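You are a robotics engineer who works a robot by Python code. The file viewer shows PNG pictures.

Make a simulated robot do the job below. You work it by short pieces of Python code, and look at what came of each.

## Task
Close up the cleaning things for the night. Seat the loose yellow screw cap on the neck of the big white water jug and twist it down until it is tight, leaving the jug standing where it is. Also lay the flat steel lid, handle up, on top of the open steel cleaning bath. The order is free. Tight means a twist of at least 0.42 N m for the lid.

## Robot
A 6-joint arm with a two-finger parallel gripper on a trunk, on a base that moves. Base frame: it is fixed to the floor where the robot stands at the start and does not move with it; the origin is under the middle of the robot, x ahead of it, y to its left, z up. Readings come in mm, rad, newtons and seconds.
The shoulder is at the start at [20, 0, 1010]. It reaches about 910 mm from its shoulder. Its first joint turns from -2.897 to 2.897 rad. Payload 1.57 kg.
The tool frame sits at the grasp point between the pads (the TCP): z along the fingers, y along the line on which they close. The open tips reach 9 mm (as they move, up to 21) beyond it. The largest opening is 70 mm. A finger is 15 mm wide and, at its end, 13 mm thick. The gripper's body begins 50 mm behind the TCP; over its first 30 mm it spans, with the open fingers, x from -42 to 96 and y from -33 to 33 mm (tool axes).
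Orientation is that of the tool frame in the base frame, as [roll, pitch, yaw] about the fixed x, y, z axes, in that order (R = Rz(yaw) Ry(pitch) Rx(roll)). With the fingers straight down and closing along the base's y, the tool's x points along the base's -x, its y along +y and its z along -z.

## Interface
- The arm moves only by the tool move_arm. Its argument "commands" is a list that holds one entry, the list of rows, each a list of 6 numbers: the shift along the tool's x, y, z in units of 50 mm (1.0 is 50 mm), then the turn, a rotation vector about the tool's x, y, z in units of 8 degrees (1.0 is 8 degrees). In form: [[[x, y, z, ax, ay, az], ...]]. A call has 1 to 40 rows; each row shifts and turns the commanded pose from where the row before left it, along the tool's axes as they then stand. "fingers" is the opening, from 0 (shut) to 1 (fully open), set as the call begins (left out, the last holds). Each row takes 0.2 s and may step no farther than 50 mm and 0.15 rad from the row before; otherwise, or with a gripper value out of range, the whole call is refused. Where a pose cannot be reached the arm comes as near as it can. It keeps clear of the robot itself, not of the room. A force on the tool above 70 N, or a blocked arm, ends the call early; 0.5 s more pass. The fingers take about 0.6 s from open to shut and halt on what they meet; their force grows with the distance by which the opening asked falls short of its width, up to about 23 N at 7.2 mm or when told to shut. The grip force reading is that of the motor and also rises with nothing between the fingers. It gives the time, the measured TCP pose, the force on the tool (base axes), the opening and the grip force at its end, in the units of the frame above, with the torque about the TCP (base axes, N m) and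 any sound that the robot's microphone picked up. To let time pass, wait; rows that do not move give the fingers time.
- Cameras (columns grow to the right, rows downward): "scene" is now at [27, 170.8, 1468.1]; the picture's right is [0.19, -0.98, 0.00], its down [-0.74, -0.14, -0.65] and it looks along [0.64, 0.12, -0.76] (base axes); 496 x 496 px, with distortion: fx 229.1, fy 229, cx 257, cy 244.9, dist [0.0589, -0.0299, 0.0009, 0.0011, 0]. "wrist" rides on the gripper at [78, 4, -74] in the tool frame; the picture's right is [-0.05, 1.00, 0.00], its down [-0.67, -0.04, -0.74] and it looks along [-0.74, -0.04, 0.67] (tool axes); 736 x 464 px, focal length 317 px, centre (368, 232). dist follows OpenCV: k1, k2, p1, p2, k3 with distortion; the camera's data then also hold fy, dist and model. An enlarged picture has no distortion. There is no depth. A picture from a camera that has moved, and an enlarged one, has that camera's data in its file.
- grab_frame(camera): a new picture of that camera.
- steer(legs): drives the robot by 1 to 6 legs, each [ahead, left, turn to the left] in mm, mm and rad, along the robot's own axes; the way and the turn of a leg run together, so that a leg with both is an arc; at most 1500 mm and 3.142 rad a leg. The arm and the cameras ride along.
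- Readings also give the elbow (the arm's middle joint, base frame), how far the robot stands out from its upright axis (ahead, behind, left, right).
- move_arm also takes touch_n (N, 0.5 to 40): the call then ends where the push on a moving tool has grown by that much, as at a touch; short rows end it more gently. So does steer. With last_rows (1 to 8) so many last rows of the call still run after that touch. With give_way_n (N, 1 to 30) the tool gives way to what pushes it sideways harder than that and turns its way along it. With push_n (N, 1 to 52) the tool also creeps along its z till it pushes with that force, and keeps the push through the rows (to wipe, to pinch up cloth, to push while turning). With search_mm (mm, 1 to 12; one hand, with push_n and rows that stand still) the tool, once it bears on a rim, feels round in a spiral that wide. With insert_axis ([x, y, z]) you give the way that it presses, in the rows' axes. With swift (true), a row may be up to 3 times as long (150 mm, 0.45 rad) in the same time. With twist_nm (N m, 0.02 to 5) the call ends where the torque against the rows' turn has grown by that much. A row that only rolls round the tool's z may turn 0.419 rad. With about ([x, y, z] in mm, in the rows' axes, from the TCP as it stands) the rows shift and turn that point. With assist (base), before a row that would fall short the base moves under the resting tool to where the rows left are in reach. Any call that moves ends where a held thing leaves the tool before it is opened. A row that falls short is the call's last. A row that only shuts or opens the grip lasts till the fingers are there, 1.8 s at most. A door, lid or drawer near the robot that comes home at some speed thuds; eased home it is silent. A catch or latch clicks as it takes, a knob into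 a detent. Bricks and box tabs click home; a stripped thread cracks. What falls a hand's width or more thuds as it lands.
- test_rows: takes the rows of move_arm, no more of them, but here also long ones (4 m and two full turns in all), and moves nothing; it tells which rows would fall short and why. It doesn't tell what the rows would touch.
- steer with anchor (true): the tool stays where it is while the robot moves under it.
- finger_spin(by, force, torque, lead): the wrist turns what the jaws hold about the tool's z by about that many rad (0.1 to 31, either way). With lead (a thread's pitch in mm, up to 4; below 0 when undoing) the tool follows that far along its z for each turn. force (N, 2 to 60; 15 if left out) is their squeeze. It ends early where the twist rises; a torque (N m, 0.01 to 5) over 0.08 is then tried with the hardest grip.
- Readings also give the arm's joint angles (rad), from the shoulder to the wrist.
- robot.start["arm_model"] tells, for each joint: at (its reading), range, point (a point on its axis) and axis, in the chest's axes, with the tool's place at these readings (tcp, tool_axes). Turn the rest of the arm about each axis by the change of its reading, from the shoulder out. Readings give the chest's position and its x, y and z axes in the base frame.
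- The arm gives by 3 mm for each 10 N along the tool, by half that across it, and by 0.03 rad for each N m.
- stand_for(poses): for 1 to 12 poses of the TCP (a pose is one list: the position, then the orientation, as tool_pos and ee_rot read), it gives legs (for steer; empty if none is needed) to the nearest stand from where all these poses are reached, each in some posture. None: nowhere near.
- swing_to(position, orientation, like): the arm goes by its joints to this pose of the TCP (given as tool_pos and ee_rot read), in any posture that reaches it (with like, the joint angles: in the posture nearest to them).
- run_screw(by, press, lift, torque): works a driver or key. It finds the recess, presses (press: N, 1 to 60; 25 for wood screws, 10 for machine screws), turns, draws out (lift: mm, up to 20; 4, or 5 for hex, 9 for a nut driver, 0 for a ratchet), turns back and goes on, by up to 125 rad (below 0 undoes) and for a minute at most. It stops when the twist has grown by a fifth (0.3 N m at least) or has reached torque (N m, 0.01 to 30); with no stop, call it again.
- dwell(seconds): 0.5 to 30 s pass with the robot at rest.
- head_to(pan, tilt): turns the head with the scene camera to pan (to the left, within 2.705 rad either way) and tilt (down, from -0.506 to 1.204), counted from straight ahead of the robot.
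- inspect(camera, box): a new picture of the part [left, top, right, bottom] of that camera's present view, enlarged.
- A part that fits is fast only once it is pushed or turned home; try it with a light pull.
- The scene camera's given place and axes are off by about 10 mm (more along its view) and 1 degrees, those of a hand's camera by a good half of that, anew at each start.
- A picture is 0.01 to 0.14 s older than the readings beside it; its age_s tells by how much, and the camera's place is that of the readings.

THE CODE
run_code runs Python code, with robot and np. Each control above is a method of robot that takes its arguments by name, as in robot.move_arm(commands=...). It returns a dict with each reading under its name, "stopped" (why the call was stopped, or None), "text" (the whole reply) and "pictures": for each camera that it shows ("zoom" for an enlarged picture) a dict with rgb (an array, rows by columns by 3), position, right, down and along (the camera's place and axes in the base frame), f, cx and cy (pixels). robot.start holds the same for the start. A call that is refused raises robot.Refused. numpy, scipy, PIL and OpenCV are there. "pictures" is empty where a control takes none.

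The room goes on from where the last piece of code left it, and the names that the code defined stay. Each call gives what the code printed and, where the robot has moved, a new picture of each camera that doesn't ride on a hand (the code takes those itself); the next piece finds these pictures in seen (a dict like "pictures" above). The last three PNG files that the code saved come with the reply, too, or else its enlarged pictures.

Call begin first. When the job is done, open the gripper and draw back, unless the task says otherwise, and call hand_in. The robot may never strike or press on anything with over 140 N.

Request:
begin()

```text
The code runs in /workdir/runs/start0.
t: 0.0
tool_pos: [355.7, -87.3, 1232.7]
ee_rot: [3.141, 0.001, -3.14]
contact_force: [-0.3, 0.5, 0.5]
wrist_torque: [-0.02, -0.02, 0.01]
finger_gap: 69.5
grasp_force: 0.1
joint angles: [0.257, -0.133, 0.0, 1.665, 0.0, 1.609, -0.257]
elbow: [9.0, 4.1, 1373.6]
robot x, y, heading: [0.8, 0.7, 0.003]
stands out: [403.0, 325.0, 285.0, 285.0]
chest position: [-0.3, 0.4, 1009.4]
chest axes: [[1.0, 0.0, -0.0006], [0.0, 1.0, -0.0005], [0.0006, 0.0005, 1.0]]
head pan, tilt: [0.187, 0.859]
at 0 s; pictures: scene
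```

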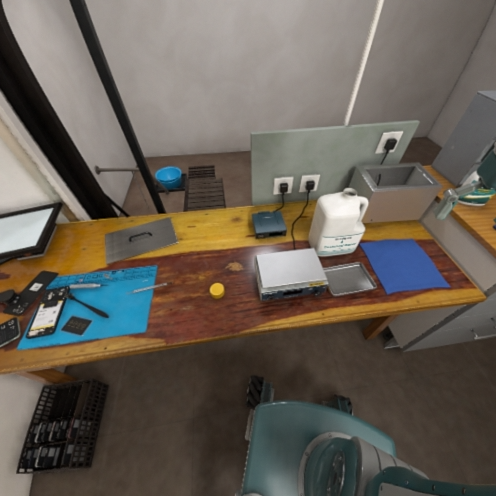

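```python
print(robot.start.keys())
for k,v in robot.start.items():
    if k not in ('pictures',): print(k, v)
p=robot.start['pictures']['scene']
print({k:v for k,v in p.items() if k!='rgb'})
from PIL import Image
def save(pic,name):
    Image.fromarray(pic['rgb']).save(name)
r=robot.inspect(camera='scene',box=[290,140,460,310]); save(r['pictures']['zoom'],'a.png'); print({k:v for k,v in r['pictures']['zoom'].items() if k!='rgb'})
r=robot.inspect(camera='scene',box=[90,180,250,340]); save(r['pictures']['zoom'],'b.png')
r=robot.grab_frame(camera='wrist'); save(r['pictures']['wrist'],'c.png')
print(r['text'])
```

```text
dict_keys(['stopped', 'text', 't', 'tool_pos', 'ee_rot', 'contact_force', 'wrist_torque', 'finger_gap', 'grasp_force', 'joint angles', 'elbow', 'robot x, y, heading', 'stands out', 'chest position', 'chest axes', 'head pan, tilt', 'pictures', 'arm_model'])
stopped None
text t: 0.0
tool_pos: [355.7, -87.3, 1232.7]
ee_rot: [3.141, 0.001, -3.14]
contact_force: [-0.3, 0.5, 0.5]
wrist_torque: [-0.02, -0.02, 0.01]
finger_gap: 69.5
grasp_force: 0.1
joint angles: [0.257, -0.133, 0.0, 1.665, 0.0, 1.609, -0.257]
elbow: [9.0, 4.1, 1373.6]
robot x, y, heading: [0.8, 0.7, 0.003]
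stands out: [403.0, 325.0, 285.0, 285.0]
chest position: [-0.3, 0.4, 1009.4]
chest axes: [[1.0, 0.0, -0.0006], [0.0, 1.0, -0.0005], [0.0006, 0.0005, 1.0]]
head pan, tilt: [0.187, 0.859]
t 0.0
tool_pos [355.7, -87.3, 1232.7]
ee_rot [3.141, 0.001, -3.14]
contact_force [-0.3, 0.5, 0.5]
wrist_torque [-0.02, -0.02, 0.01]
finger_gap 69.5
grasp_force 0.1
joint angles [0.257, -0.133, 0.0, 1.665, 0.0, 1.609, -0.257]
elbow [9.0, 4.1, 1373.6]
robot x, y, heading [0.8, 0.7, 0.003]
stands out [403.0, 325.0, 285.0, 285.0]
chest position [-0.3, 0.4, 1009.4]
chest axes [[1.0, 0.0, -0.0006], [0.0, 1.0, -0.0005], [0.0006, 0.0005, 1.0]]
head pan, tilt [0.187, 0.859]
arm_model {'at': [0.25656, -0.13334, 0.0, 1.66574, 0.0, 1.60919, -0.25621], 'range': [[-2.86234, 2.86234], [-1.46608, 2.05949], [0.0, 0.0], [0.03491, 2.56563], [-2.86234, 2.86234], [-2.00713, 2.00713], [-3.00197, 3.00197]], 'point': [[19.5, -0.4, -166.4], [19.3, -0.5, 1.1], [5.3, 3.1, 108.8], [9.0, 2.0, 365.1], [118.2, -26.7, 407.6], [353.4, -88.4, 417.0], [353.5, -88.4, 347.0]], 'axis': [[0.0006, 0.0005, -1.0], [0.2537, 0.9673, 0.0007], [0.0, 0.0, 0.0], [0.2537, 0.9673, 0.0007], [0.9665, -0.2535, 0.0388], [0.2537, 0.9673, 0.0006], [0.0006, 0.0005, -1.0]], 'slides': [False, False, False, False, False, False, False], 'tcp': [353.5, -88.3, 225.9], 'tool_axes': [[-1.0, 0.0003, -0.0006], [0.0003, 1.0, 0.0005], [0.0006, 0.0005, -1.0]]}
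{'position': array([  27. ,  170.8, 1468.1]), 'right': array([ 1.864e-01, -9.825e-01,  4.000e-04]), 'down': array([-0.7439, -0.1414, -0.6532]), 'along': array([ 0.6418,  0.1215, -0.7572]), 'f': 229.1, 'cx': 257.0, 'cy': 244.9, 'fy': 229.0, 'dist': array([ 0.0589, -0.0299,  0.0009,  0.0011,  0.    ]), 'model': 'radial', 'age_s': 0.029}
{'position': array([  27. ,  170.8, 1468.1]), 'right': array([ 1.864e-01, -9.825e-01,  4.000e-04]), 'down': array([-0.7439, -0.1414, -0.6532]), 'along': array([ 0.6418,  0.1215, -0.7572]), 'f': 674.4, 'cx': -90.2, 'cy': 305.5, 'age_s': 0.029}
taken
at 0 s; pictures: a.png, b.png, c.png
```

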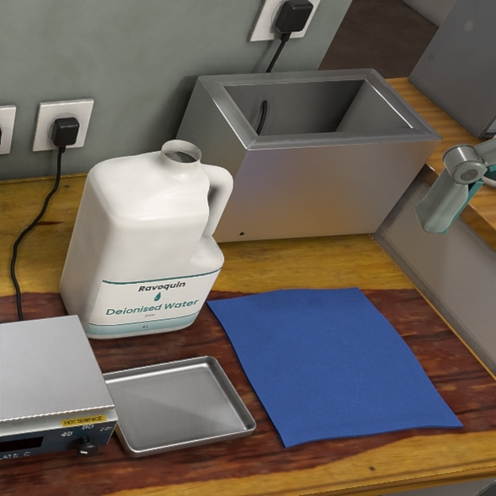

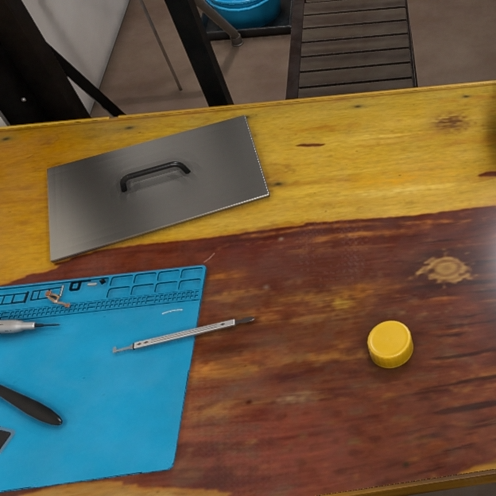

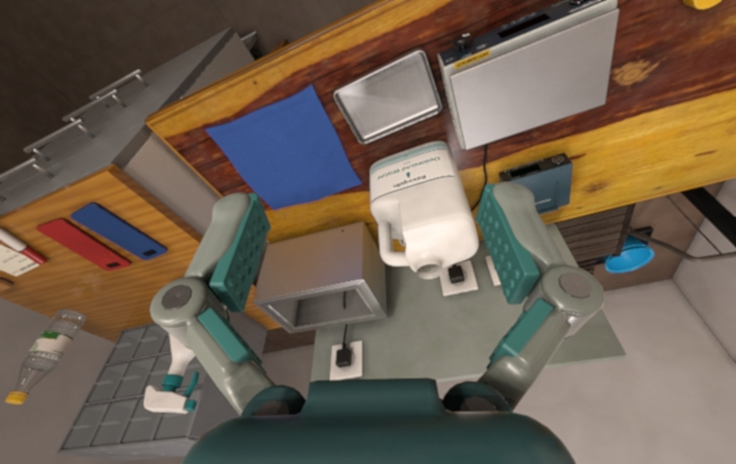

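```python
import cv2
from scipy.spatial.transform import Rotation as Rot
np.set_printoptions(precision=3,suppress=True,linewidth=150)
def ray(p,u,v):
    f=p['f']; fy=p.get('fy',f)
    if 'dist' in p and p['dist'] is not None:
        K=np.array([[f,0,p['cx']],[0,fy,p['cy']],[0,0,1]])
        x,y=cv2.undistortPoints(np.array([[[u,v]]],float),K,np.array(p['dist']))[0,0]
    else:
        x=(u-p['cx'])/f; y=(v-p['cy'])/fy
    d=np.array(p['along'])+x*np.array(p['right'])+y*np.array(p['down'])
    return np.array(p['position'],float), d/np.linalg.norm(d)
def tri(*obs):
    A=np.zeros((3,3)); b=np.zeros(3); rs=[]
    for p,u,v in obs:
        o,d=ray(p,u,v); M=np.eye(3)-np.outer(d,d); A+=M; b+=M@o; rs.append((o,M))
    X=np.linalg.solve(A,b)
    return X,[round(float(np.linalg.norm(M@(X-o))),1) for o,M in rs]
def onz(p,u,v,z):
    o,d=ray(p,u,v); return o+d*(z-o[2])/d[2]
def proj(p,X):
    X=np.atleast_2d(np.array(X,float))-np.array(p['position'])
    c=np.stack([X@p['right'],X@p['down'],X@p['along']],1)
    f=p['f']; fy=p.get('fy',f)
    K=np.array([[f,0,p['cx']],[0,fy,p['cy']],[0,0,1]])
    d=np.array(p['dist']) if 'dist' in p else np.zeros(5)
    return cv2.projectPoints(c,np.zeros(3),np.zeros(3),K,d)[0][:,0]
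def meta(p): return {k:v for k,v in p.items() if k!='rgb'}
def zoom(cam,box,name=None):
    p=robot.inspect(camera=cam,box=[int(b) for b in box])['pictures']['zoom']
    if name: save(p,name)
    return p
def grab(cam,name=None):
    p=robot.grab_frame(camera=cam)['pictures'][cam]
    if name: save(p,name)
    return p
S0=robot.start['pictures']['scene']
W0=r['pictures']['wrist']; print(meta(W0))
ZA=zoom('scene',[290,140,460,310]); ZB=zoom('scene',[90,180,250,340])
print('jug mouth',tri((ZA,181,151),(W0,429,270)))
print('cloth nr',tri((ZA,463,427),(W0,206,128)))
print('cloth nl',tri((ZA,286,447),(W0,313,85)))
print('cloth fl',tri((ZA,207,301),(W0,362,184)))
print('bath nl top',tri((ZA,247,149),(W0,364,279)))
print('bath nr top',tri((ZA,442,139),(W0,254,304)))
print('bath fl top',tri((ZA,198,76),(W0,387,317)))
print('bath fr top',tri((ZA,374,69),(W0,290,333)))
print('table corner',tri((S0,486,298),(W0,146,121)))
print('cap',tri((ZB,390,342),(W0,703,-2)))
```

```text
{'position': array([ 277.3,  -81.8, 1307.1]), 'right': array([ 0.054,  0.999, -0.002]), 'down': array([ 0.666, -0.035,  0.745]), 'along': array([ 0.744, -0.041, -0.667]), 'f': 316.7, 'cx': 368.0, 'cy': 232.0, 'age_s': 0.037}
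jug mouth (array([ 689.792,   -8.929, 1017.653]), [2.7, 2.7])
cloth nr (array([ 593.492, -431.823,  722.103]), [4.1, 4.1])
cloth nl (array([ 507.6  , -194.592,  746.947]), [5.4, 5.4])
cloth fl (array([ 722.533, -122.027,  757.352]), [5.5, 5.5])
bath nl top (array([ 810.324, -119.293,  950.027]), [3.7, 3.7])
bath nr top (array([ 826.074, -337.566,  987.054]), [7.4, 7.4])
bath fl top (array([981.201, -74.295, 948.033]), [3.1, 3.1])
bath fr top (array([1017.972, -315.358,  965.206]), [4.2, 4.2])
table corner (array([ 587.051, -562.568,  697.437]), [1.5, 1.5])
cap (array([412.244, 390.196, 746.993]), [7.4, 7.4])
at 0 s; pictures: 005_zoom.png, 006_zoom.png
```

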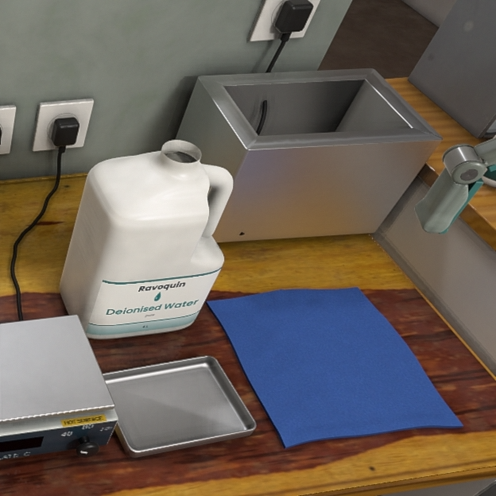

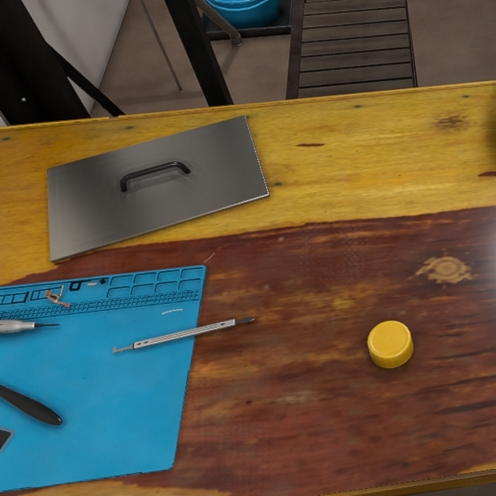

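```python
for n,(p,u,v) in dict(edgeL=(S0,0,374),edgeM=(S0,250,333),edgeR=(S0,486,298),backL=(S0,60,224),backM=(S0,250,206),cap=(ZB,390,350),lid1=(ZB,48,168),lid2=(ZB,246,116),lid3=(ZB,269,194),lid4=(ZB,51,260),hA=(ZB,124,190),hB=(ZB,188,172),bathbl=(ZA,216,241),bathbr=(ZA,375,233),jug1=(ZA,88,338),jug2=(ZA,192,325),jug3=(ZA,62,290),hp=(S0,262,303),hp2=(S0,328,293)).items():
    print(n,onz(p,u,v,750))
for n,(u,v) in dict(legR=(366,339),crate=(107,385),crate2=(90,466),cab=(402,351),cab2=(496,338),wheel=(257,377),legL=(70,380)).items():
    print(n,onz(S0,u,v,0))
```

```text
edgeL [ 43.532 894.373 750.   ]
edgeM [278.529 240.38  750.   ]
edgeR [ 548.348 -513.976  750.   ]
backL [ 594.089 1156.412  750.   ]
backM [873.898 365.773 750.   ]
cap [393.218 382.355 750.   ]
lid1 [575.927 930.668 750.   ]
lid2 [726.214 707.111 750.   ]
lid3 [587.891 611.175 750.   ]
lid4 [434.932 832.129 750.   ]
hA [558.226 805.649 750.   ]
hB [605.037 736.997 750.   ]
bathbl [ 851.627 -150.813  750.   ]
bathbr [ 916.229 -394.962  750.   ]
jug1 [623.65   38.827 750.   ]
jug2 [ 673.254 -101.025  750.   ]
jug3 [705.298  76.953 750.   ]
hp [383.583 221.024 750.   ]
hp2 [464.615   2.198 750.   ]
legR [ 644.737 -395.433    0.   ]
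crate [ 129.814 1021.934    0.   ]
crate2 [-177.924  907.965    0.   ]
cab [ 615.072 -593.655    0.   ]
cab2 [  805.53  -1171.942     0.   ]
wheel [313.365 225.051   0.   ]
legL [ 114.52  1236.339    0.   ]
at 0 s; pictures: none, as the robot has not moved
```

```python
r=robot.head_to(pan=0.0,tilt=1.2); save(r['pictures']['scene'],'a.png'); print(meta(r['pictures']['scene'])); S1=r['pictures']['scene']
r=robot.head_to(pan=1.5,tilt=1.0); save(r['pictures']['scene'],'b.png'); S2=r['pictures']['scene']; print(meta(S2))
r=robot.head_to(pan=-1.2,tilt=0.9); save(r['pictures']['scene'],'c.png'); S3=r['pictures']['scene']; print(meta(S3))
r=robot.head_to(pan=0.3,tilt=0.86)
print(robot.stand_for(poses=[[582,771,790,3.141,0,-3.14+0.6+1.57]]))
```

```text
Traceback (most recent call last):
  File "code4", line 2, in <module>
    r=robot.head_to(pan=0.0,tilt=1.2); save(r['pictures']['scene'],'a.png'); print(meta(r['pictures']['scene'])); S1=r['pictures']['scene']
                                            ~~~~~~~~~~~~~^^^^^^^^^
KeyError: 'scene'
at 1 s; pictures: scene
```

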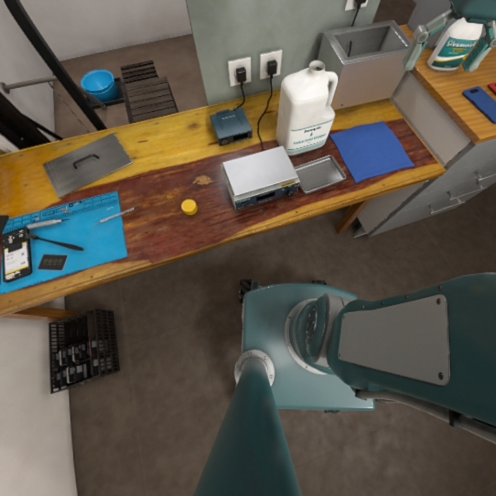

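```python
S1=grab('scene'); print(meta(S1))
r=robot.head_to(pan=1.4,tilt=0.9); S2=grab('scene','b.png'); print(meta(S2))
r=robot.head_to(pan=-0.9,tilt=0.7); S3=grab('scene','c.png'); print(meta(S3))
r=robot.head_to(pan=0.3,tilt=0.86)
print(robot.stand_for(poses=[[582,771,790,3.141,0,-3.14+0.6]]))
```

```text
{'position': array([   2.3,  154.5, 1442.4]), 'right': array([ 0.002, -1.   ,  0.001]), 'down': array([-0.932, -0.002, -0.362]), 'along': array([ 0.362,  0.   , -0.932]), 'f': 229.1, 'cx': 257.0, 'cy': 244.9, 'fy': 229.0, 'dist': array([ 0.059, -0.03 ,  0.001,  0.001,  0.   ]), 'model': 'radial', 'age_s': 0.023}
{'position': array([ -44.5,  238.2, 1464.5]), 'right': array([ 0.985, -0.172, -0.001]), 'down': array([-0.135, -0.772, -0.621]), 'along': array([ 0.106,  0.612, -0.784]), 'f': 229.1, 'cx': 257.0, 'cy': 244.9, 'fy': 229.0, 'dist': array([ 0.059, -0.03 ,  0.001,  0.001,  0.   ]), 'model': 'radial', 'age_s': 0.016}
{'position': array([   0.9,   78.8, 1482.8]), 'right': array([-0.783, -0.622,  0.001]), 'down': array([-0.401,  0.504, -0.765]), 'along': array([ 0.475, -0.6  , -0.644]), 'f': 229.1, 'cx': 257.0, 'cy': 244.9, 'fy': 229.0, 'dist': array([ 0.059, -0.03 ,  0.001,  0.001,  0.   ]), 'model': 'radial', 'age_s': 0.04}
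{'stopped': None, 'text': 'legs: [[0.0, 450.0, 0.0], [0.0, 0.0, 0.262]]', 'legs': [[0.0, 450.0, 0.0], [0.0, 0.0, 0.262]], 'pictures': {}}
at 7 s; pictures: scene, b.png, c.png
```

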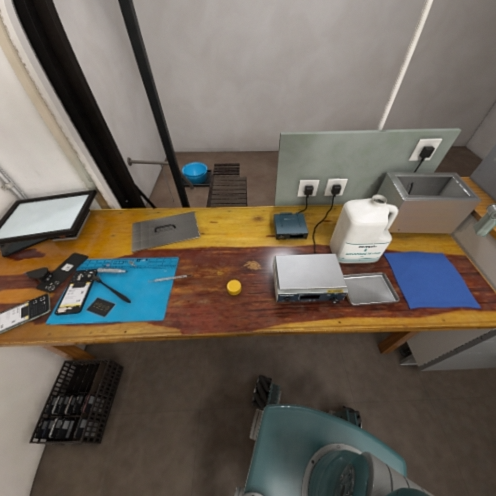

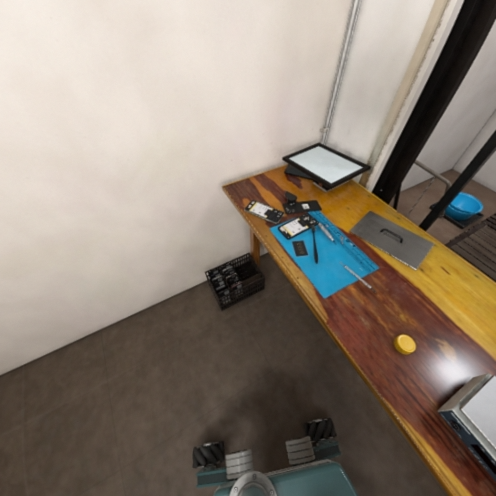

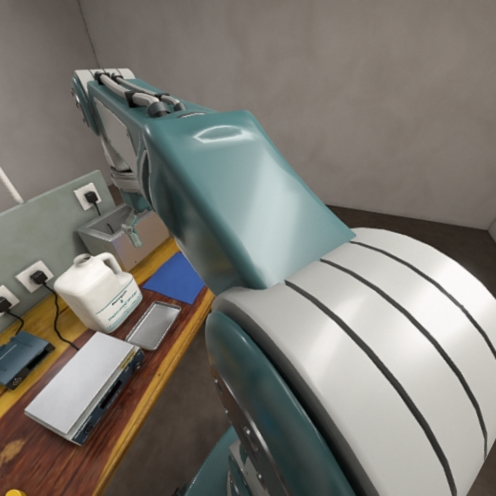

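```python
TH=0.344
N=np.array([np.cos(TH),np.sin(TH),0]); T=np.array([-np.sin(TH),np.cos(TH),0]); Z=np.array([0,0,1.])
def ab(p): p=np.array(p,float); return np.array([p[:2]@N[:2],p[:2]@T[:2],p[2] if len(p)>2 else 0])
def W(a,b,z): return a*N+b*T+z*Z
last=robot.dwell(seconds=0.5)
def upd(r):
    global last
    if 'tool_pos' in r: last=r
    return r
def pose(r=None):
    r=r or last
    return np.array(r['tool_pos'],float), Rot.from_euler('xyz',r['ee_rot']).as_matrix()
def show(r=None):
    r=r or last
    print('t',r['t'],'stop',r['stopped'],'| pos',r['tool_pos'],'ab',ab(r['tool_pos']).round(1),'rot',r['ee_rot'],'F',r['contact_force'],'Tq',r['wrist_torque'],'gap',r['finger_gap'],'grip',r['grasp_force'],'\n   q',r['joint angles'],'base',r['robot x, y, heading'])
def Rdown(yaw,tilt=0.0):
    # fingers down, camera on the robot side for yaw = heading; tilt>0 leans the fingertips forward
    return Rot.from_euler('z',yaw).as_matrix()@Rot.from_euler('y',-tilt).as_matrix()@np.diag([-1.,1,-1])
def rows_to(p1,R1,p0=None,R0=None,step=30,ang=0.1):
    if p0 is None: p0,R0=pose()
    p1=np.array(p1,float)
    rv=Rot.from_matrix(R0.T@R1).as_rotvec()
    n=int(max(1,np.ceil(np.linalg.norm(p1-p0)/step),np.ceil(np.linalg.norm(rv)/ang)))
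    rows=[];R=R0.copy()
    for i in range(n):
        d=R.T@((p1-p0)/n)
        rows.append([*(d/50),*(rv/n/np.radians(8))])
        R=R@Rot.from_rotvec(rv/n).as_matrix()
    return [[float(x) for x in r] for r in rows]
def go(p1,R1=None,step=30,ang=0.1,quiet=False,**kw):
    if R1 is None: R1=pose()[1]
    rows=rows_to(p1,R1,step=step,ang=ang)
    for i in range(0,len(rows),40):
        r=upd(robot.move_arm(commands=[rows[i:i+40]],**kw))
        if r['stopped']: break
    if not quiet: show(r); print('   err',(np.array(p1)-pose()[0]).round(1),Rot.from_matrix(R1@pose()[1].T).as_rotvec().round(3))
    return r
def test(p1,R1):
    print(robot.test_rows(commands=[rows_to(p1,R1,step=45,ang=0.14)])['text'])
def drive(a,b,h=TH,**kw):
    x,y,th=last['robot x, y, heading']
    d=W(a,b,0)[:2]-np.array([x,y])
    legs=[]
    if abs(h-th)>0.01: legs.append([0,0,float(h-th)]); th=h
    legs.append([float(d@[np.cos(th),np.sin(th)]),float(d@[-np.sin(th),np.cos(th)]),0])
    r=upd(robot.steer(legs=legs,**kw)); show(r); print('   base ab',ab(r['robot x, y, heading'][:2]),r['stands out']); return r
r=drive(30,-300)
print(r['text'])
robot.head_to(pan=-0.1,tilt=0.75)
W1=grab('wrist','a.png')
```

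```text
t 11.6 stop None | pos [493.8, -243.4, 1232.7] ab [ 382.8 -395.7 1232.7] rot [3.137, -0.001, -2.8] F [-0.8, -0.3, 0.9] Tq [0.01, 0.0, 0.0] gap 69.5 grip 0.1 
   q [0.258, -0.133, 0.0, 1.667, 0.0, 1.609, -0.257] base [127.3, -273.1, 0.346]
   base ab [  27.737 -300.033    0.   ] [403.0, 374.0, 332.0, 328.0]
t: 11.6
tool_pos: [493.8, -243.4, 1232.7]
ee_rot: [3.137, -0.001, -2.8]
contact_force: [-0.8, -0.3, 0.9]
wrist_torque: [0.01, 0.0, 0.0]
finger_gap: 69.5
grasp_force: 0.1
joint angles: [0.258, -0.133, 0.0, 1.667, 0.0, 1.609, -0.257]
elbow: [139.1, -271.1, 1375.1]
robot x, y, heading: [127.3, -273.1, 0.346]
stands out: [403.0, 374.0, 332.0, 328.0]
chest position: [129.1, -278.1, 1009.2]
chest axes: [[0.9419, 0.336, -0.0006], [-0.336, 0.9419, 0.003], [0.0016, -0.0026, 1.0]]
head pan, tilt: [0.298, 0.859]
at 13 s; pictures: scene, a.png
```

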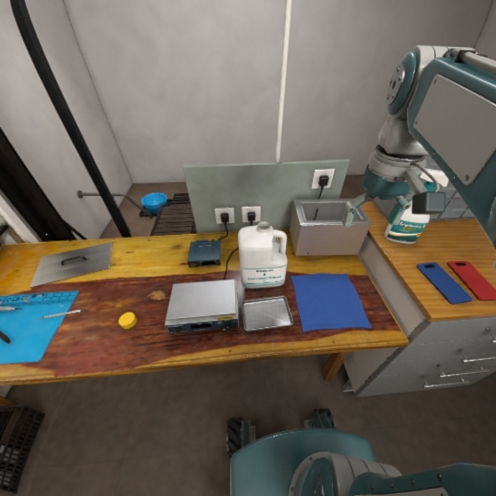

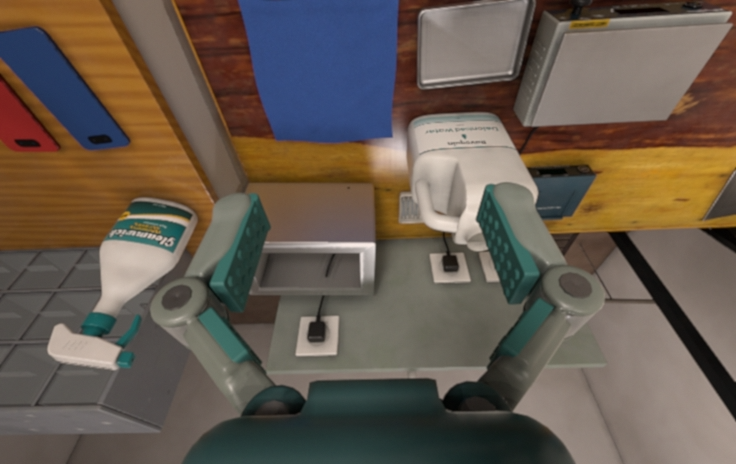

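```python
S4=seen['scene']
R0=Rdown(TH)
test(W(600,-506,1150),R0)
go(W(600,-506,1150),R0)
W2=grab('wrist','a.png')
go(W(620,-400,1150),R0)
W3=grab('wrist','b.png')
go(W(560,-242,1130),R0)
W4=grab('wrist','c.png')
```

```text
every row is in reach
t 15.8 stop None | pos [733.2, -269.2, 1151.8] ab [ 599.5 -500.7 1151.8] rot [3.141, -0.002, -2.801] F [-0.1, -0.2, -0.7] Tq [-0.01, 0.0, 0.0] gap 69.5 grip 0.1 
   q [0.344, 0.576, 0.0, 0.955, 0.0, 1.611, -0.344] base [127.4, -273.2, 0.346]
   err [ 2.3 -4.8 -1.8] [ 0.    -0.002  0.003]
t 17.8 stop None | pos [718.7, -168.9, 1149.6] ab [ 619.6 -401.4 1149.6] rot [-3.136, 0.001, -2.795] F [0.4, -0.3, 0.0] Tq [-0.01, -0.01, -0.05] gap 69.5 grip 0.0 
   q [0.169, 0.545, 0.0, 1.012, -0.005, 1.58, -0.175] base [127.4, -273.2, 0.346]
   err [-0.1  1.4  0.4] [ 0.005  0.003 -0.003]
t 19.5 stop None | pos [607.8, -38.2, 1128.9] ab [ 559.3 -240.9 1128.9] rot [-3.137, 0.002, -2.795] F [-0.3, -0.4, -0.2] Tq [0.0, 0.0, -0.01] gap 69.5 grip 0.0 
   q [-0.12, 0.332, 0.0, 1.396, -0.002, 1.408, 0.117] base [127.3, -273.2, 0.346]
   err [ 1.  -0.8  1.1] [ 0.004  0.003 -0.003]
at 19 s; pictures: scene, a.png, b.png, c.png
```

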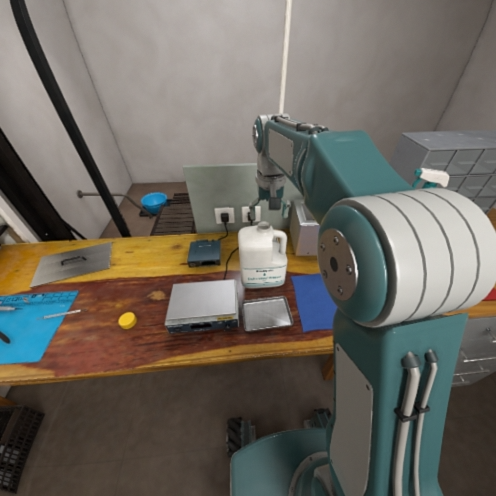

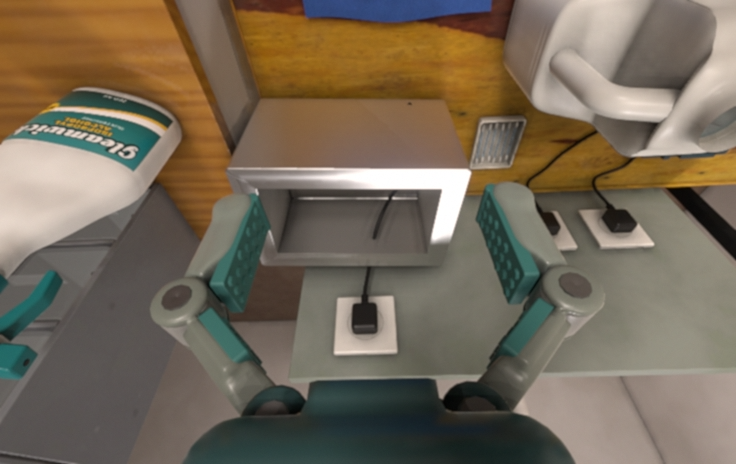

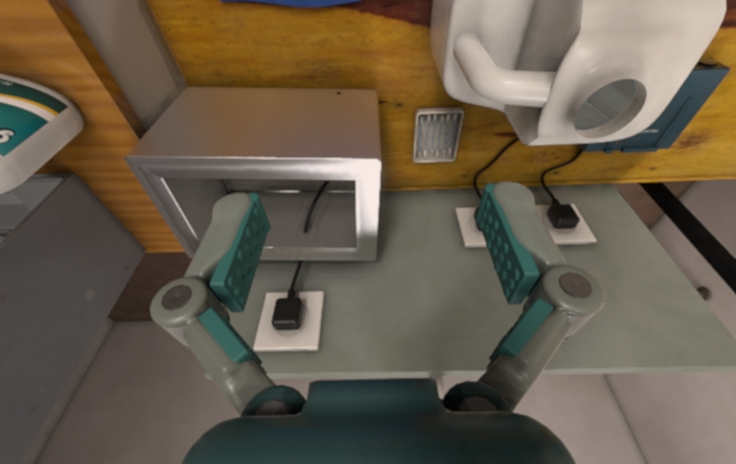

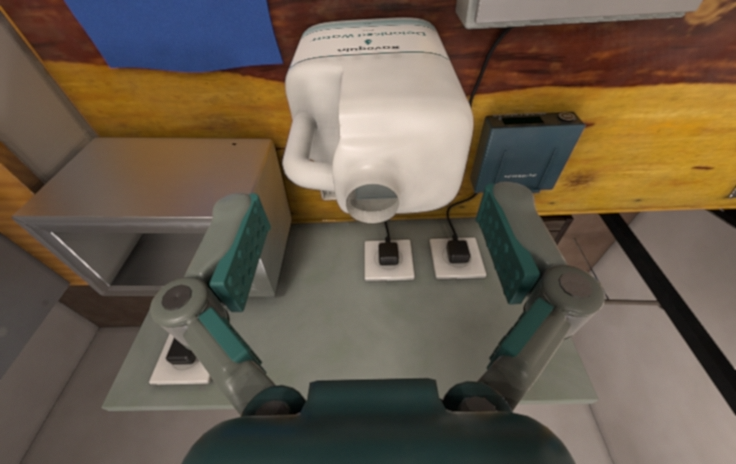

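```python
def T_(n,*obs):
    X,e=tri(*obs); print(n,ab(X).round(1),e); return X
T_('bath near-left',(W1,376,242),(W2,471,169),(W3,381,159))
T_('bath near-right',(W2,228,168),(W3,126,158),(W4,13,217))
T_('bath far-left',(W1,374,294),(W2,444,266),(W3,377,261),(W4,275,296))
T_('bath bottom near-left',(W1,374,183),(W2,445,99),(W3,377,90),(W4,273,139))
T_('bath bottom near-right',(W2,260,98),(W3,186,87),(W4,95,137))
T_('mouth',(W3,609,108),(W4,372,202),(W0,429,270))
Z4=zoom('wrist',[310,140,440,270],'a.png')
Z5=zoom('scene',[230,210,300,280],'b.png')
```

```text
bath near-left [ 743.8 -394.9  937.5] [0.4, 0.5, 0.2]
bath near-right [ 719.4 -656.6  950.9] [0.8, 1.3, 0.6]
bath far-left [ 911.4 -405.4  947.6] [2.7, 1.4, 1.7, 1.0]
bath bottom near-left [ 741.8 -397.3  773.7] [0.7, 0.4, 0.8, 0.9]
bath bottom near-right [ 722.2 -662.8  780.2] [0.7, 0.8, 1.4]
mouth [ 652.2 -242.4 1018.1] [0.8, 0.9, 1.0]
at 19 s; pictures: a.png, b.png
```

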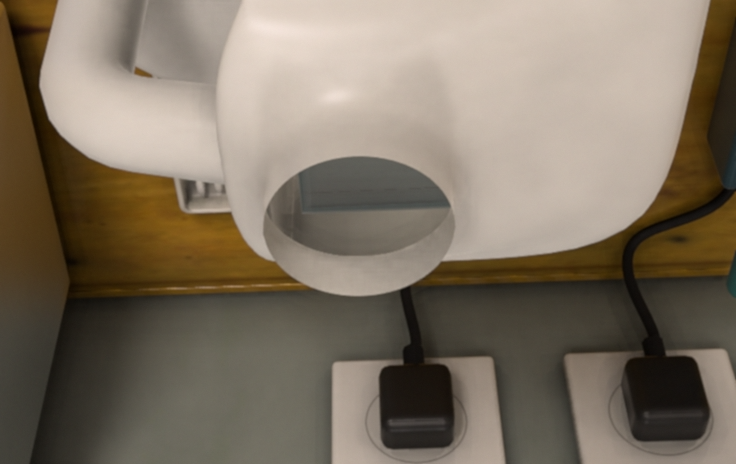

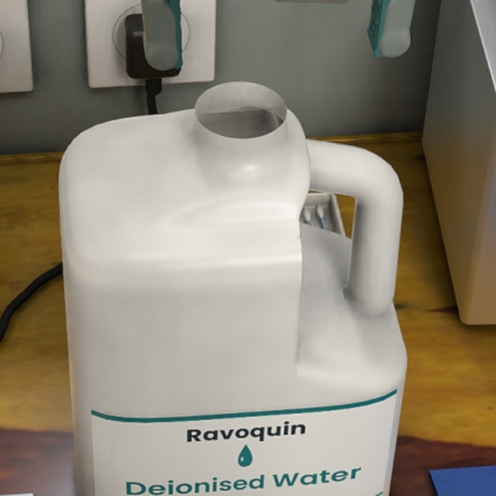

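```python
views=[]
def view(tag=None,name=None):
    robot.dwell(seconds=0.5)
    r=upd(robot.dwell(seconds=0.5))
    p=grab('wrist',name); p['tool']=pose(r); p['tag']=tag; views.append(p); return p
view('j0')
plan=[(590,-190,1110,-0.6,0),(640,-160,1110,-1.2,0),(590,-290,1110,0.6,0),(640,-320,1110,1.2,0),(620,-242,1100,0,-0.35),(520,-242,1080,0,0.2),(600,-242,1075,0,0)]
for i,(a,b,z,yw,tl) in enumerate(plan):
    r=go(W(a,b,z),Rdown(TH+yw,tl),quiet=True)
    print(r['stopped'],ab(r['tool_pos']),r['joint angles'])
    view('j%d'%(i+1))
def sheet(ps,name,cols=2):
    ims=[p['rgb'] for p in ps]
    while len(ims)%cols: ims.append(np.zeros_like(ims[0]))
    Image.fromarray(np.vstack([np.hstack(ims[i:i+cols]) for i in range(0,len(ims),cols)])).save(name)
sheet(views[:4],'a.png'); sheet(views[4:8],'b.png')
```

```text
None [ 590.496 -189.766 1110.1  ] [-0.204, 0.454, 0.0, 1.262, 0.002, 1.426, 0.803]
None [ 638.567 -160.249 1111.7  ] [-0.236, 0.642, 0.0, 0.958, 0.003, 1.539, 1.435]
None [ 590.754 -290.452 1108.8  ] [-0.023, 0.419, 0.0, 1.323, 0.002, 1.398, -0.572]
None [ 639.293 -319.525 1109.7  ] [0.028, 0.579, 0.0, 1.065, -0.002, 1.494, -1.23]
None [ 619.968 -242.707 1099.8  ] [-0.096, 0.773, 0.0, 0.791, 0.03, 1.92, 0.096]
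None [ 518.704 -241.908 1080.7  ] [-0.138, 0.143, 0.0, 1.792, -0.026, 1.007, 0.147]
None [ 601.981 -242.212 1076.4  ] [-0.11, 0.469, 0.0, 1.337, -0.002, 1.332, 0.108]
at 42 s; pictures: scene, a.png, b.png
```

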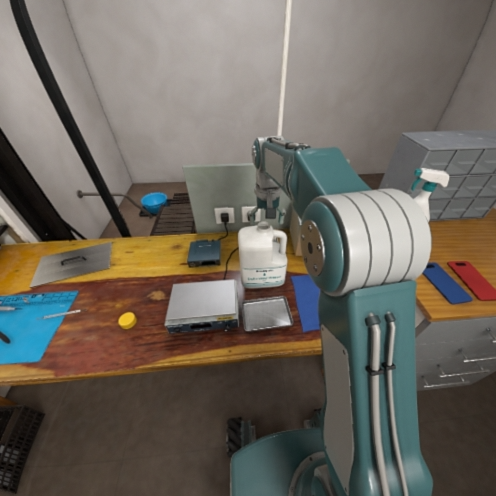

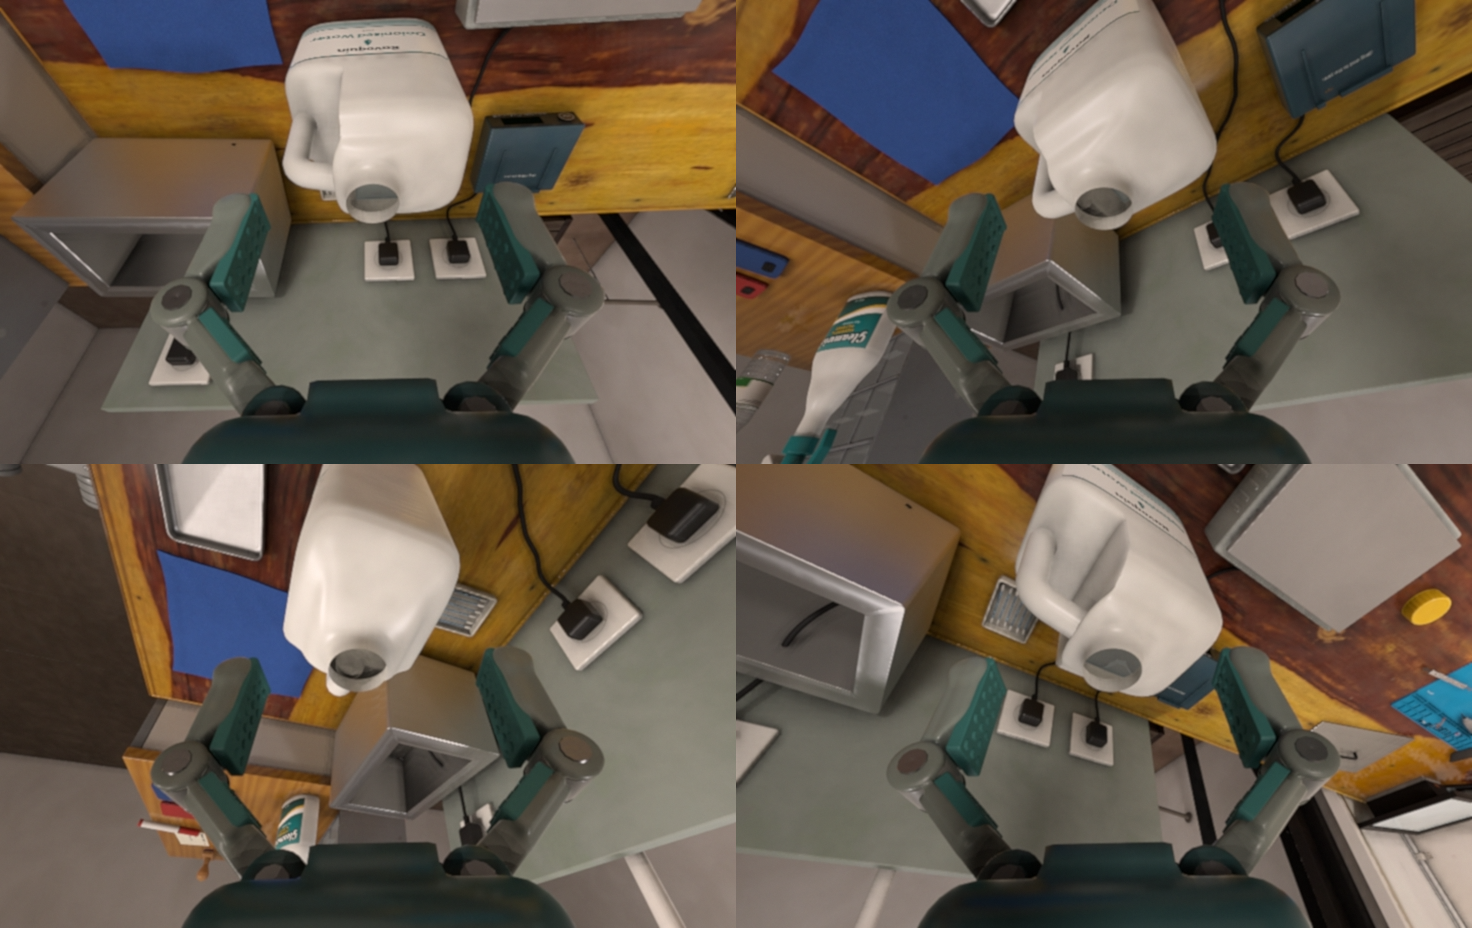

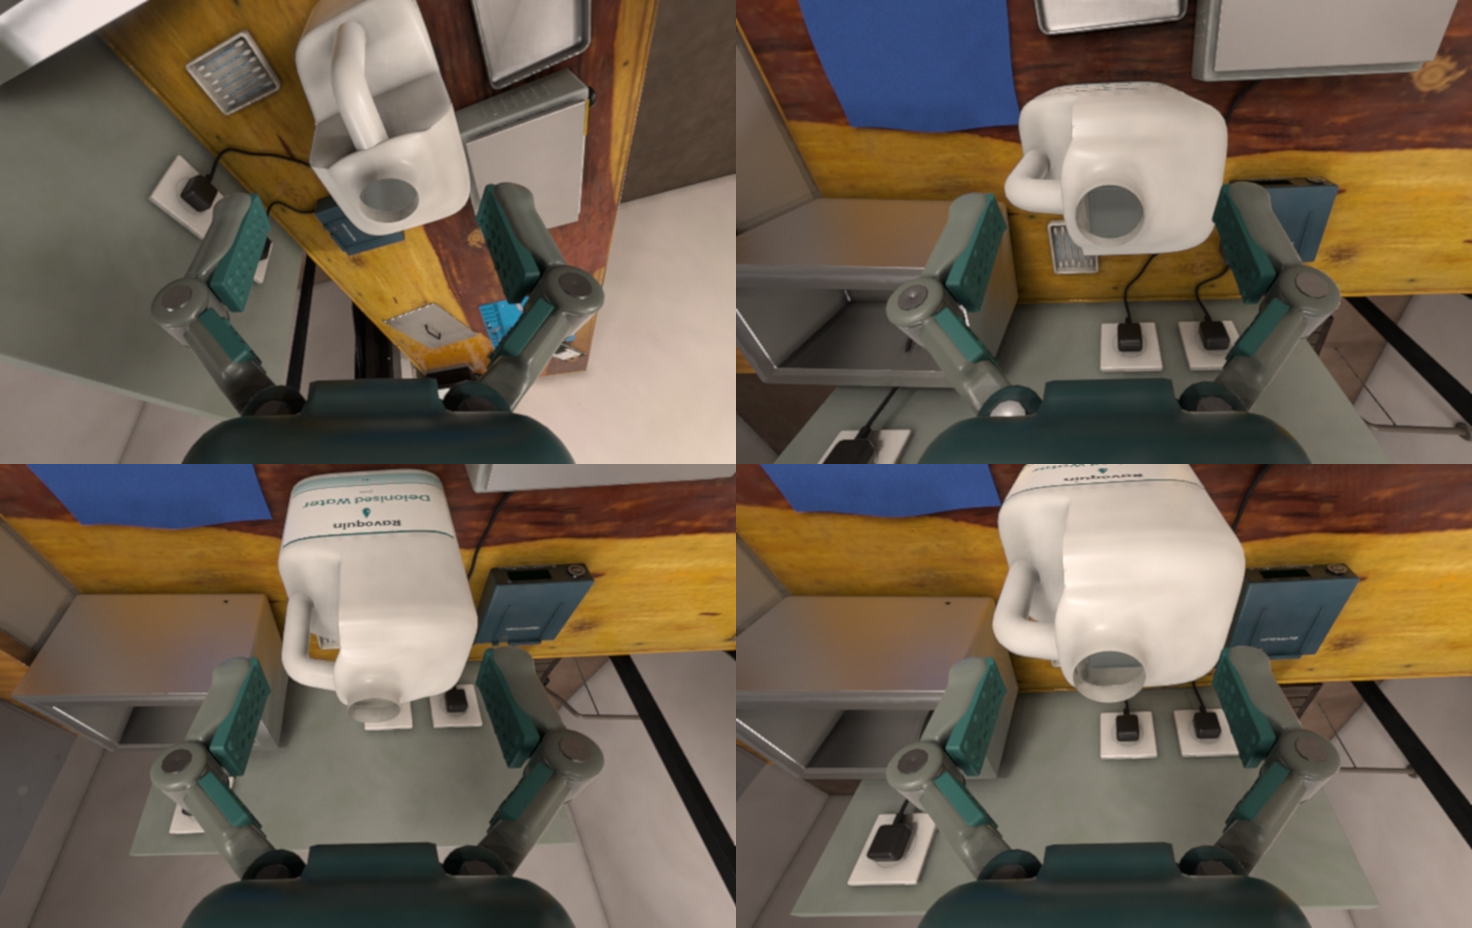

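```python
from scipy.optimize import least_squares
def Rc(p): return np.stack([p['right'],p['down'],p['along']],1)
for v in views[:3]:
    tp,tR=v['tool']; print(tR.T@(v['position']-tp), (tR.T@Rc(v)).T.ravel())
mask=np.full((464,736),255,np.uint8)
cv2.fillPoly(mask,[np.array([[205,190],[265,185],[278,235],[250,320],[290,375],[450,372],[500,320],[468,220],[480,178],[540,178],[575,260],[612,280],[605,325],[540,410],[590,464],[170,464],[225,405],[145,320],[150,280],[185,265]])],0)
sift=cv2.SIFT_create(nfeatures=4000,contrastThreshold=0.012)
def feats(p):
    g=cv2.cvtColor(p['rgb'],cv2.COLOR_RGB2GRAY)
    k,d=sift.detectAndCompute(g,mask)
    p['kp']=np.array([x.pt for x in k]); p['des']=d
def match(p,q,gate=8):
    m=cv2.BFMatcher().knnMatch(p['des'],q['des'],k=2); out=[]
    for a,b in m:
        if a.distance<0.75*b.distance:
            u=p['kp'][a.queryIdx]; v=q['kp'][a.trainIdx]
            X,e=tri((p,*u),(q,*v))
            dp=(X-p['position'])@p['along']; dq=(X-q['position'])@q['along']
            if 60<dp<1500 and 60<dq<1500 and e[0]/dp*317<gate and 700<X[2]<1200: out.append((u,v))
    return out
for v in views: feats(v)
M=[]
for i in range(len(views)):
    for j in range(i+1,len(views)):
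        m=match(views[i],views[j]); M+=[(i,j,u,v) for u,v in m]; print(i,j,len(m),end='; ')
print(len(M))
```

```text
[ 78.452   3.773 -74.571] [-0.053  0.999 -0.002 -0.666 -0.037 -0.745 -0.744 -0.039  0.667]
[ 78.411   4.709 -75.234] [-0.055  0.998 -0.    -0.667 -0.037 -0.744 -0.743 -0.041  0.668]
[ 78.469   6.322 -72.861] [-0.056  0.998 -0.001 -0.667 -0.038 -0.745 -0.743 -0.041  0.668]
0 1 24; 0 2 15; 0 3 45; 0 4 15; 0 5 126; 0 6 158; 0 7 199; 1 2 48; 1 3 18; 1 4 12; 1 5 47; 1 6 10; 1 7 25; 2 3 20; 2 4 13; 2 5 30; 2 6 5; 2 7 4; 3 4 64; 3 5 60; 3 6 22; 3 7 42; 4 5 34; 4 6 3; 4 7 12; 5 6 70; 5 7 117; 6 7 126; 1364
at 42 s; pictures: none, as the robot has not moved
```

```python
def ortho(R):
    U,_,Vt=np.linalg.svd(R); return U@Vt
HEp=np.mean([v['tool'][1].T@(v['position']-v['tool'][0]) for v in views],0)
HER=ortho(np.mean([v['tool'][1].T@Rc(v) for v in views],0))
print(HEp,HER.T)
for v in views:
    tp,tR=v['tool']; print((tR.T@(v['position']-tp)-HEp).round(1), Rot.from_matrix(HER.T@tR.T@ortho(Rc(v))).as_rotvec().round(4))
def campose(v,x,mode):
    if mode=='cam': P,R=np.array(v['position']),ortho(Rc(v))
    else: P,R=v['tool'][0]+v['tool'][1]@HEp, v['tool'][1]@HER
    return P+R@x[:3], R@Rot.from_rotvec(x[3:6]).as_matrix()
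def epi(cams,M,f=316.7):
    I=np.array([m[0] for m in M]);J=np.array([m[1] for m in M]);U=np.array([m[2] for m in M]);V=np.array([m[3] for m in M])
    P=np.array([c[0] for c in cams]);R=np.array([c[1] for c in cams])
    h=lambda U:np.c_[(U[:,0]-368)/f,(U[:,1]-232)/f,np.ones(len(U))]
    d1=np.einsum('nij,nj->ni',R[I],h(U)); d2=np.einsum('nij,nj->ni',R[J],h(V)); t=P[J]-P[I]
    n1=np.cross(t,d1); n2=np.cross(t,d2)
    e=(n1*d2).sum(1)
    l2=np.einsum('nji,nj->ni',R[J],n1); l1=np.einsum('nji,nj->ni',R[I],n2)
    return f*e/np.sqrt((l1[:,:2]**2).sum(1)+(l2[:,:2]**2).sum(1))
for mode in ('cam','tool'):
    fun=lambda x: np.r_[epi([campose(v,x,mode) for v in views],M),x[:3]/6,x[3:]/0.01]
    s=least_squares(fun,np.zeros(6),loss='soft_l1',f_scale=0.5,x_scale=[1,1,1,.003,.003,.003])
    print(mode,s.x.round(4),np.median(abs(fun(np.zeros(6)))),np.median(abs(s.fun)))
```

```text
[ 78.346   5.022 -74.198] [[-0.054  0.999 -0.   ]
 [-0.666 -0.036 -0.745]
 [-0.744 -0.04   0.667]]
[ 0.1 -1.2 -0.4] [0.    0.001 0.001]
[ 0.1 -0.3 -1. ] [ 0.001 -0.001  0.001]
[0.1 1.3 1.3] [ 0.001 -0.002  0.002]
[-0.  -0.8 -0.5] [-0.001 -0.001 -0.   ]
[ 0.4 -0.5  0.2] [ 0.     0.002 -0.002]
[0.4 0.5 0.2] [ 0.    -0.001 -0.002]
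[-0.9  1.2  0.1] [-0.001  0.    -0.001]
[-0.1 -0.2 -0. ] [-0.     0.001  0.001]
cam [-2.434 -0.561  7.416 -0.007  0.011 -0.   ] 0.8222039690935147 0.5443031816273829
tool [-1.593 -0.659  9.637 -0.003  0.006  0.003] 0.6660075707041 0.39762037488854074
at 42 s; pictures: none, as the robot has not moved
```

```python
def basepose(v):
    P1,R1=np.array(v['position']),ortho(Rc(v))
    if 'tool' not in v: return P1,R1
    P2,R2=v['tool'][0]+v['tool'][1]@HEp, v['tool'][1]@HER
    return (P1+P2)/2, ortho(R1+R2)
for v in views: v['bp']=basepose(v)
def cams_of(x,vs):
    out=[]
    for i,v in enumerate(vs):
        P,R=v['bp']; d=x[6+6*i:12+6*i]
        out.append((P+R@x[:3]+d[:3], Rot.from_rotvec(d[3:]).as_matrix()@R@Rot.from_rotvec(x[3:6]).as_matrix()))
    return out
def BA(vs,M):
    n=len(vs); sig=np.r_[[6,6,8,.01,.01,.01],np.tile([.6,.6,.6,.0012,.0012,.0012],n)]
    fun=lambda x: np.r_[epi(cams_of(x,vs),M)/0.4,x/sig]
    def loss(z):
        rho=np.zeros((3,len(z))); k=len(M)
        rho[0,:k]=np.log1p(z[:k]); rho[1,:k]=1/(1+z[:k]); rho[2,:k]=-1/(1+z[:k])**2
        rho[0,k:]=z[k:]; rho[1,k:]=1
        return rho
    s=least_squares(fun,np.zeros(6+6*n),loss=loss,x_scale=sig)
    cov=np.linalg.inv(s.jac.T@s.jac)
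    print('he',s.x[:6].round(4),'sd',np.sqrt(np.diag(cov))[:6].round(4),'med',np.median(abs(s.fun[:len(M)]))*0.4)
    print(s.x[6:].reshape(-1,6)*[1,1,1,1000,1000,1000])
    return s.x
xb=BA(views,M)
def withpose(p,P,R):
    q=dict(p); q['position']=P; q['right'],q['down'],q['along']=R.T; return q
cv_=[withpose(v,*c) for v,c in zip(views,cams_of(xb,views))]
mo=[(372,202),(367,208),(357,206),(377,207),(389,200),(374,214),(374,246),(373,212)]
Xm,e=tri(*[(p,*m) for p,m in zip(cv_,mo)]); print(ab(Xm),e)
def circ(c,r,n=72):
    t=np.linspace(0,2*np.pi,n,endpoint=False); return np.array(c)+r*np.c_[np.cos(t),np.sin(t),0*t]
def crop(p,c,h=50,s=4,pts=[]):
    u,v=np.round(c).astype(int)
    im=cv2.warpAffine(p['rgb'],np.array([[s,0,-(u-h)*s],[0,s,-(v-h)*s]],float),(2*h*s,2*h*s),flags=cv2.INTER_CUBIC)
    for X in pts:
        for q in proj(p,X): cv2.circle(im,(int(round((q[0]-u+h)*s)),int(round((q[1]-v+h)*s))),1,(255,0,0),-1)
    return {'rgb':im}
sheet([crop(p,m,h=45,pts=[circ(Xm,19,36)]) for p,m in zip(cv_,mo)],'a.png',4)
```

```text
he [-2.077  0.832  5.015 -0.003  0.007  0.003] sd [0.627 1.532 2.921 0.001 0.002 0.002] med 0.22759245433776096
[[ 0.151  0.222 -0.193  1.588  0.023  1.207]
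 [-0.252 -0.159  0.046  0.431 -0.054 -0.724]
 [ 0.201 -0.314  0.257 -0.691 -0.192 -0.149]
 [-0.197  0.058 -0.001 -1.117  0.74   0.297]
 [ 0.356  0.018 -0.044  0.894 -0.672 -0.248]
 [-0.117  0.207  0.451 -0.233  0.41  -0.501]
 [-0.109 -0.135  0.108 -0.862 -0.126  0.802]
 [-0.033  0.102 -0.624 -0.211 -0.083 -0.775]]
[ 658.098 -242.346 1016.075] [0.6, 0.0, 0.3, 1.1, 0.8, 0.8, 0.5, 0.2]
at 42 s; pictures: a.png
```

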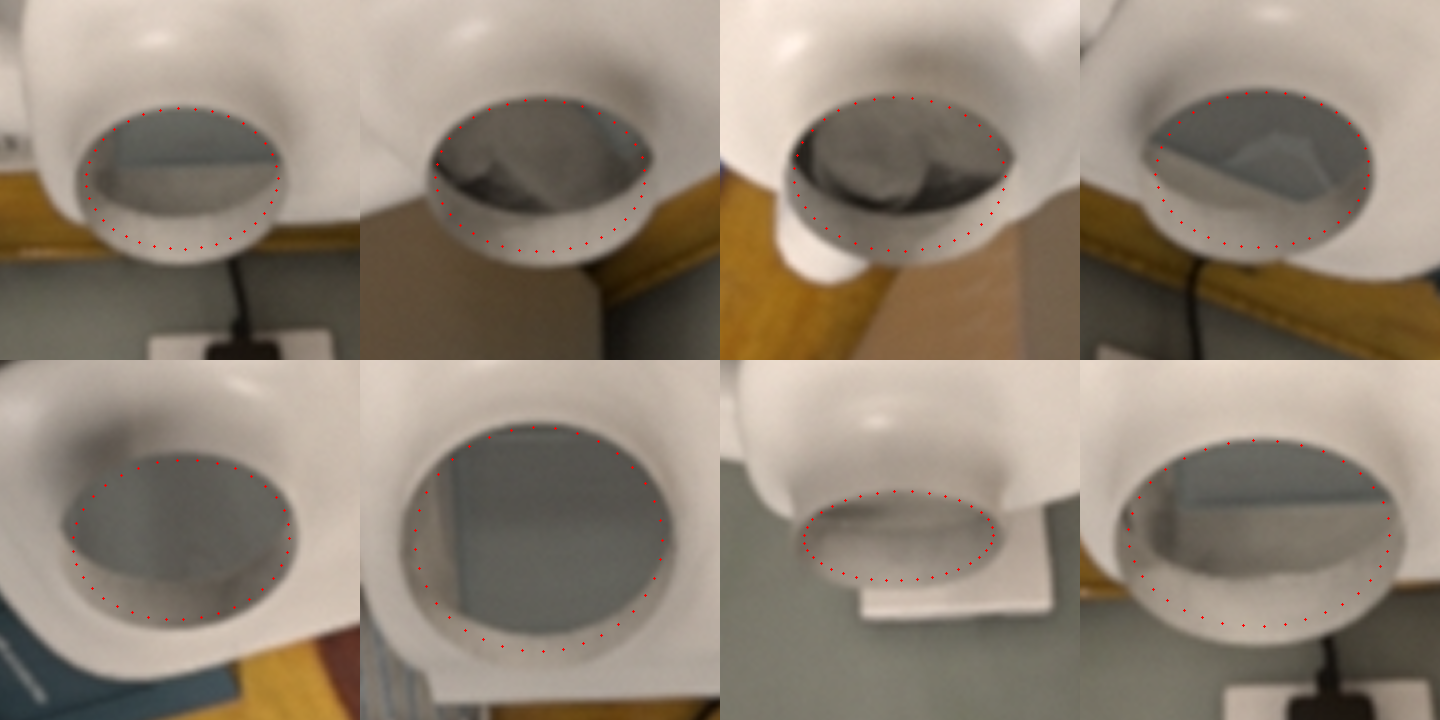

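```python
ext=np.array([[76,287,105,265],[66,294,96,267],[64,295,95,266],[66,296,88,261],[63,298,92,268],[42,314,61,306],[76,282,130,229],[36,326,79,285]],float)
ext=ext/4-45+np.array([[m[0],m[0],m[1],m[1]] for m in mo])
def pj(c,X,f=316.7):
    Y=(X-c[0])@c[1]; return np.c_[368+f*Y[:,0]/Y[:,2],232+f*Y[:,1]/Y[:,2]]
n=8; sig=np.r_[[6,6,8,.01,.01,.01],np.tile([.6,.6,.6,.0012,.0012,.0012],n)]
def fun(x):
    cs=cams_of(x,views[:8]); C=circ(x[-4:-1],x[-1],360); rr=[]
    for c,e in zip(cs,ext):
        q=pj(c,C); rr+=list(np.array([q[:,0].min(),q[:,0].max(),q[:,1].min(),q[:,1].max()])-e)
    return np.r_[epi(cs,M)/0.4,x[:-4]/sig,np.array(rr)/0.35]
def loss(z):
    rho=np.zeros((3,len(z))); k=len(M)
    rho[0,:k]=np.log1p(z[:k]); rho[1,:k]=1/(1+z[:k]); rho[2,:k]=-1/(1+z[:k])**2
    rho[0,k:]=z[k:]; rho[1,k:]=1
    return rho
s=least_squares(fun,np.r_[xb,Xm,21],loss=loss,x_scale=np.r_[sig,1,1,1,1])
sd=np.sqrt(np.diag(np.linalg.inv(s.jac.T@s.jac)))
print(s.x[:6].round(4),sd[:6].round(4)); print(ab(s.x[-4:-1]),s.x[-1],sd[-4:]); print((s.fun[-32:]*0.35).reshape(8,4).round(2))
XH=s.x[:6].copy(); MOUTH=s.x[-4:-1].copy()
cv_=[withpose(v,*c) for v,c in zip(views,cams_of(s.x,views[:8]))]
def fix(p,tool=True):
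    P,R=basepose(p) if tool else (np.array(p['position']),ortho(Rc(p)))
    return withpose(p,P+R@XH[:3],R@Rot.from_rotvec(XH[3:]).as_matrix())
# camera in tool frame
CT=dict(position=HEp+HER@XH[:3],f=316.7,cx=368,cy=232); CT['right'],CT['down'],CT['along']=(HER@Rot.from_rotvec(XH[3:]).as_matrix()).T
print(CT)
im=cv2.resize(views[0]['rgb'],None,fx=2,fy=2,interpolation=cv2.INTER_CUBIC)
for y in (-35,35):
    for x in (-7.5,7.5):
        for z in (9,0,-10,-20):
            q=proj(CT,[x,y,z])[0]*2+0.5; cv2.circle(im,(int(q[0]),int(q[1])),2,(255,0,0),-1)
Image.fromarray(im[300:700,300:1200]).save('a.png')
f1,f2,f3,f4=[fix(w) for w in (W1,W2,W3,W4)]
T_('bath near-left',(f1,376,242),(f2,471,169),(f3,381,159))
T_('bath near-right',(f2,228,168),(f3,126,158),(f4,13,217))
T_('bath far-left',(f1,374,294),(f2,444,266),(f3,377,261),(f4,275,296))
T_('bath bottom near-left',(f1,374,183),(f2,445,99),(f3,377,90),(f4,273,139))
T_('bath bottom near-right',(f2,260,98),(f3,186,87),(f4,95,137))
```

```text
[-2.243  0.579  4.749 -0.002  0.008  0.004] [0.595 1.331 2.758 0.001 0.002 0.002]
[ 658.198 -242.448 1016.984] 20.897061225546327 [0.396 0.412 1.726 0.2  ]
[[ 0.15  0.18  0.51 -0.94]
 [-0.25  0.39  0.58 -0.63]
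 [-0.12  0.23  0.26 -0.28]
 [-0.55  0.58  0.21 -0.47]
 [-0.43  0.29  0.23  0.15]
 [-0.09  0.14 -0.18  0.23]
 [-0.28  0.23  0.4   0.12]
 [ 0.03 -0.44  0.11 -0.59]]
{'position': array([ 74.548,   2.572, -71.461]), 'f': 316.7, 'cx': 368, 'cy': 232, 'right': array([-0.05 ,  0.999, -0.008]), 'down': array([-0.664, -0.04 , -0.746]), 'along': array([-0.746, -0.032,  0.665])}
bath near-left [ 748.7 -393.9  935.5] [0.6, 0.4, 0.7]
bath near-right [ 726.2 -657.9  944.8] [0.6, 1.1, 0.6]
bath far-left [ 916.4 -404.   945.7] [2.3, 1.8, 1.3, 1.3]
bath bottom near-left [ 746.8 -395.1  771.7] [1.2, 0.5, 0.6, 1.1]
bath bottom near-right [ 729.  -662.3  773.8] [0.7, 0.6, 1.3]
at 42 s; pictures: a.png
```

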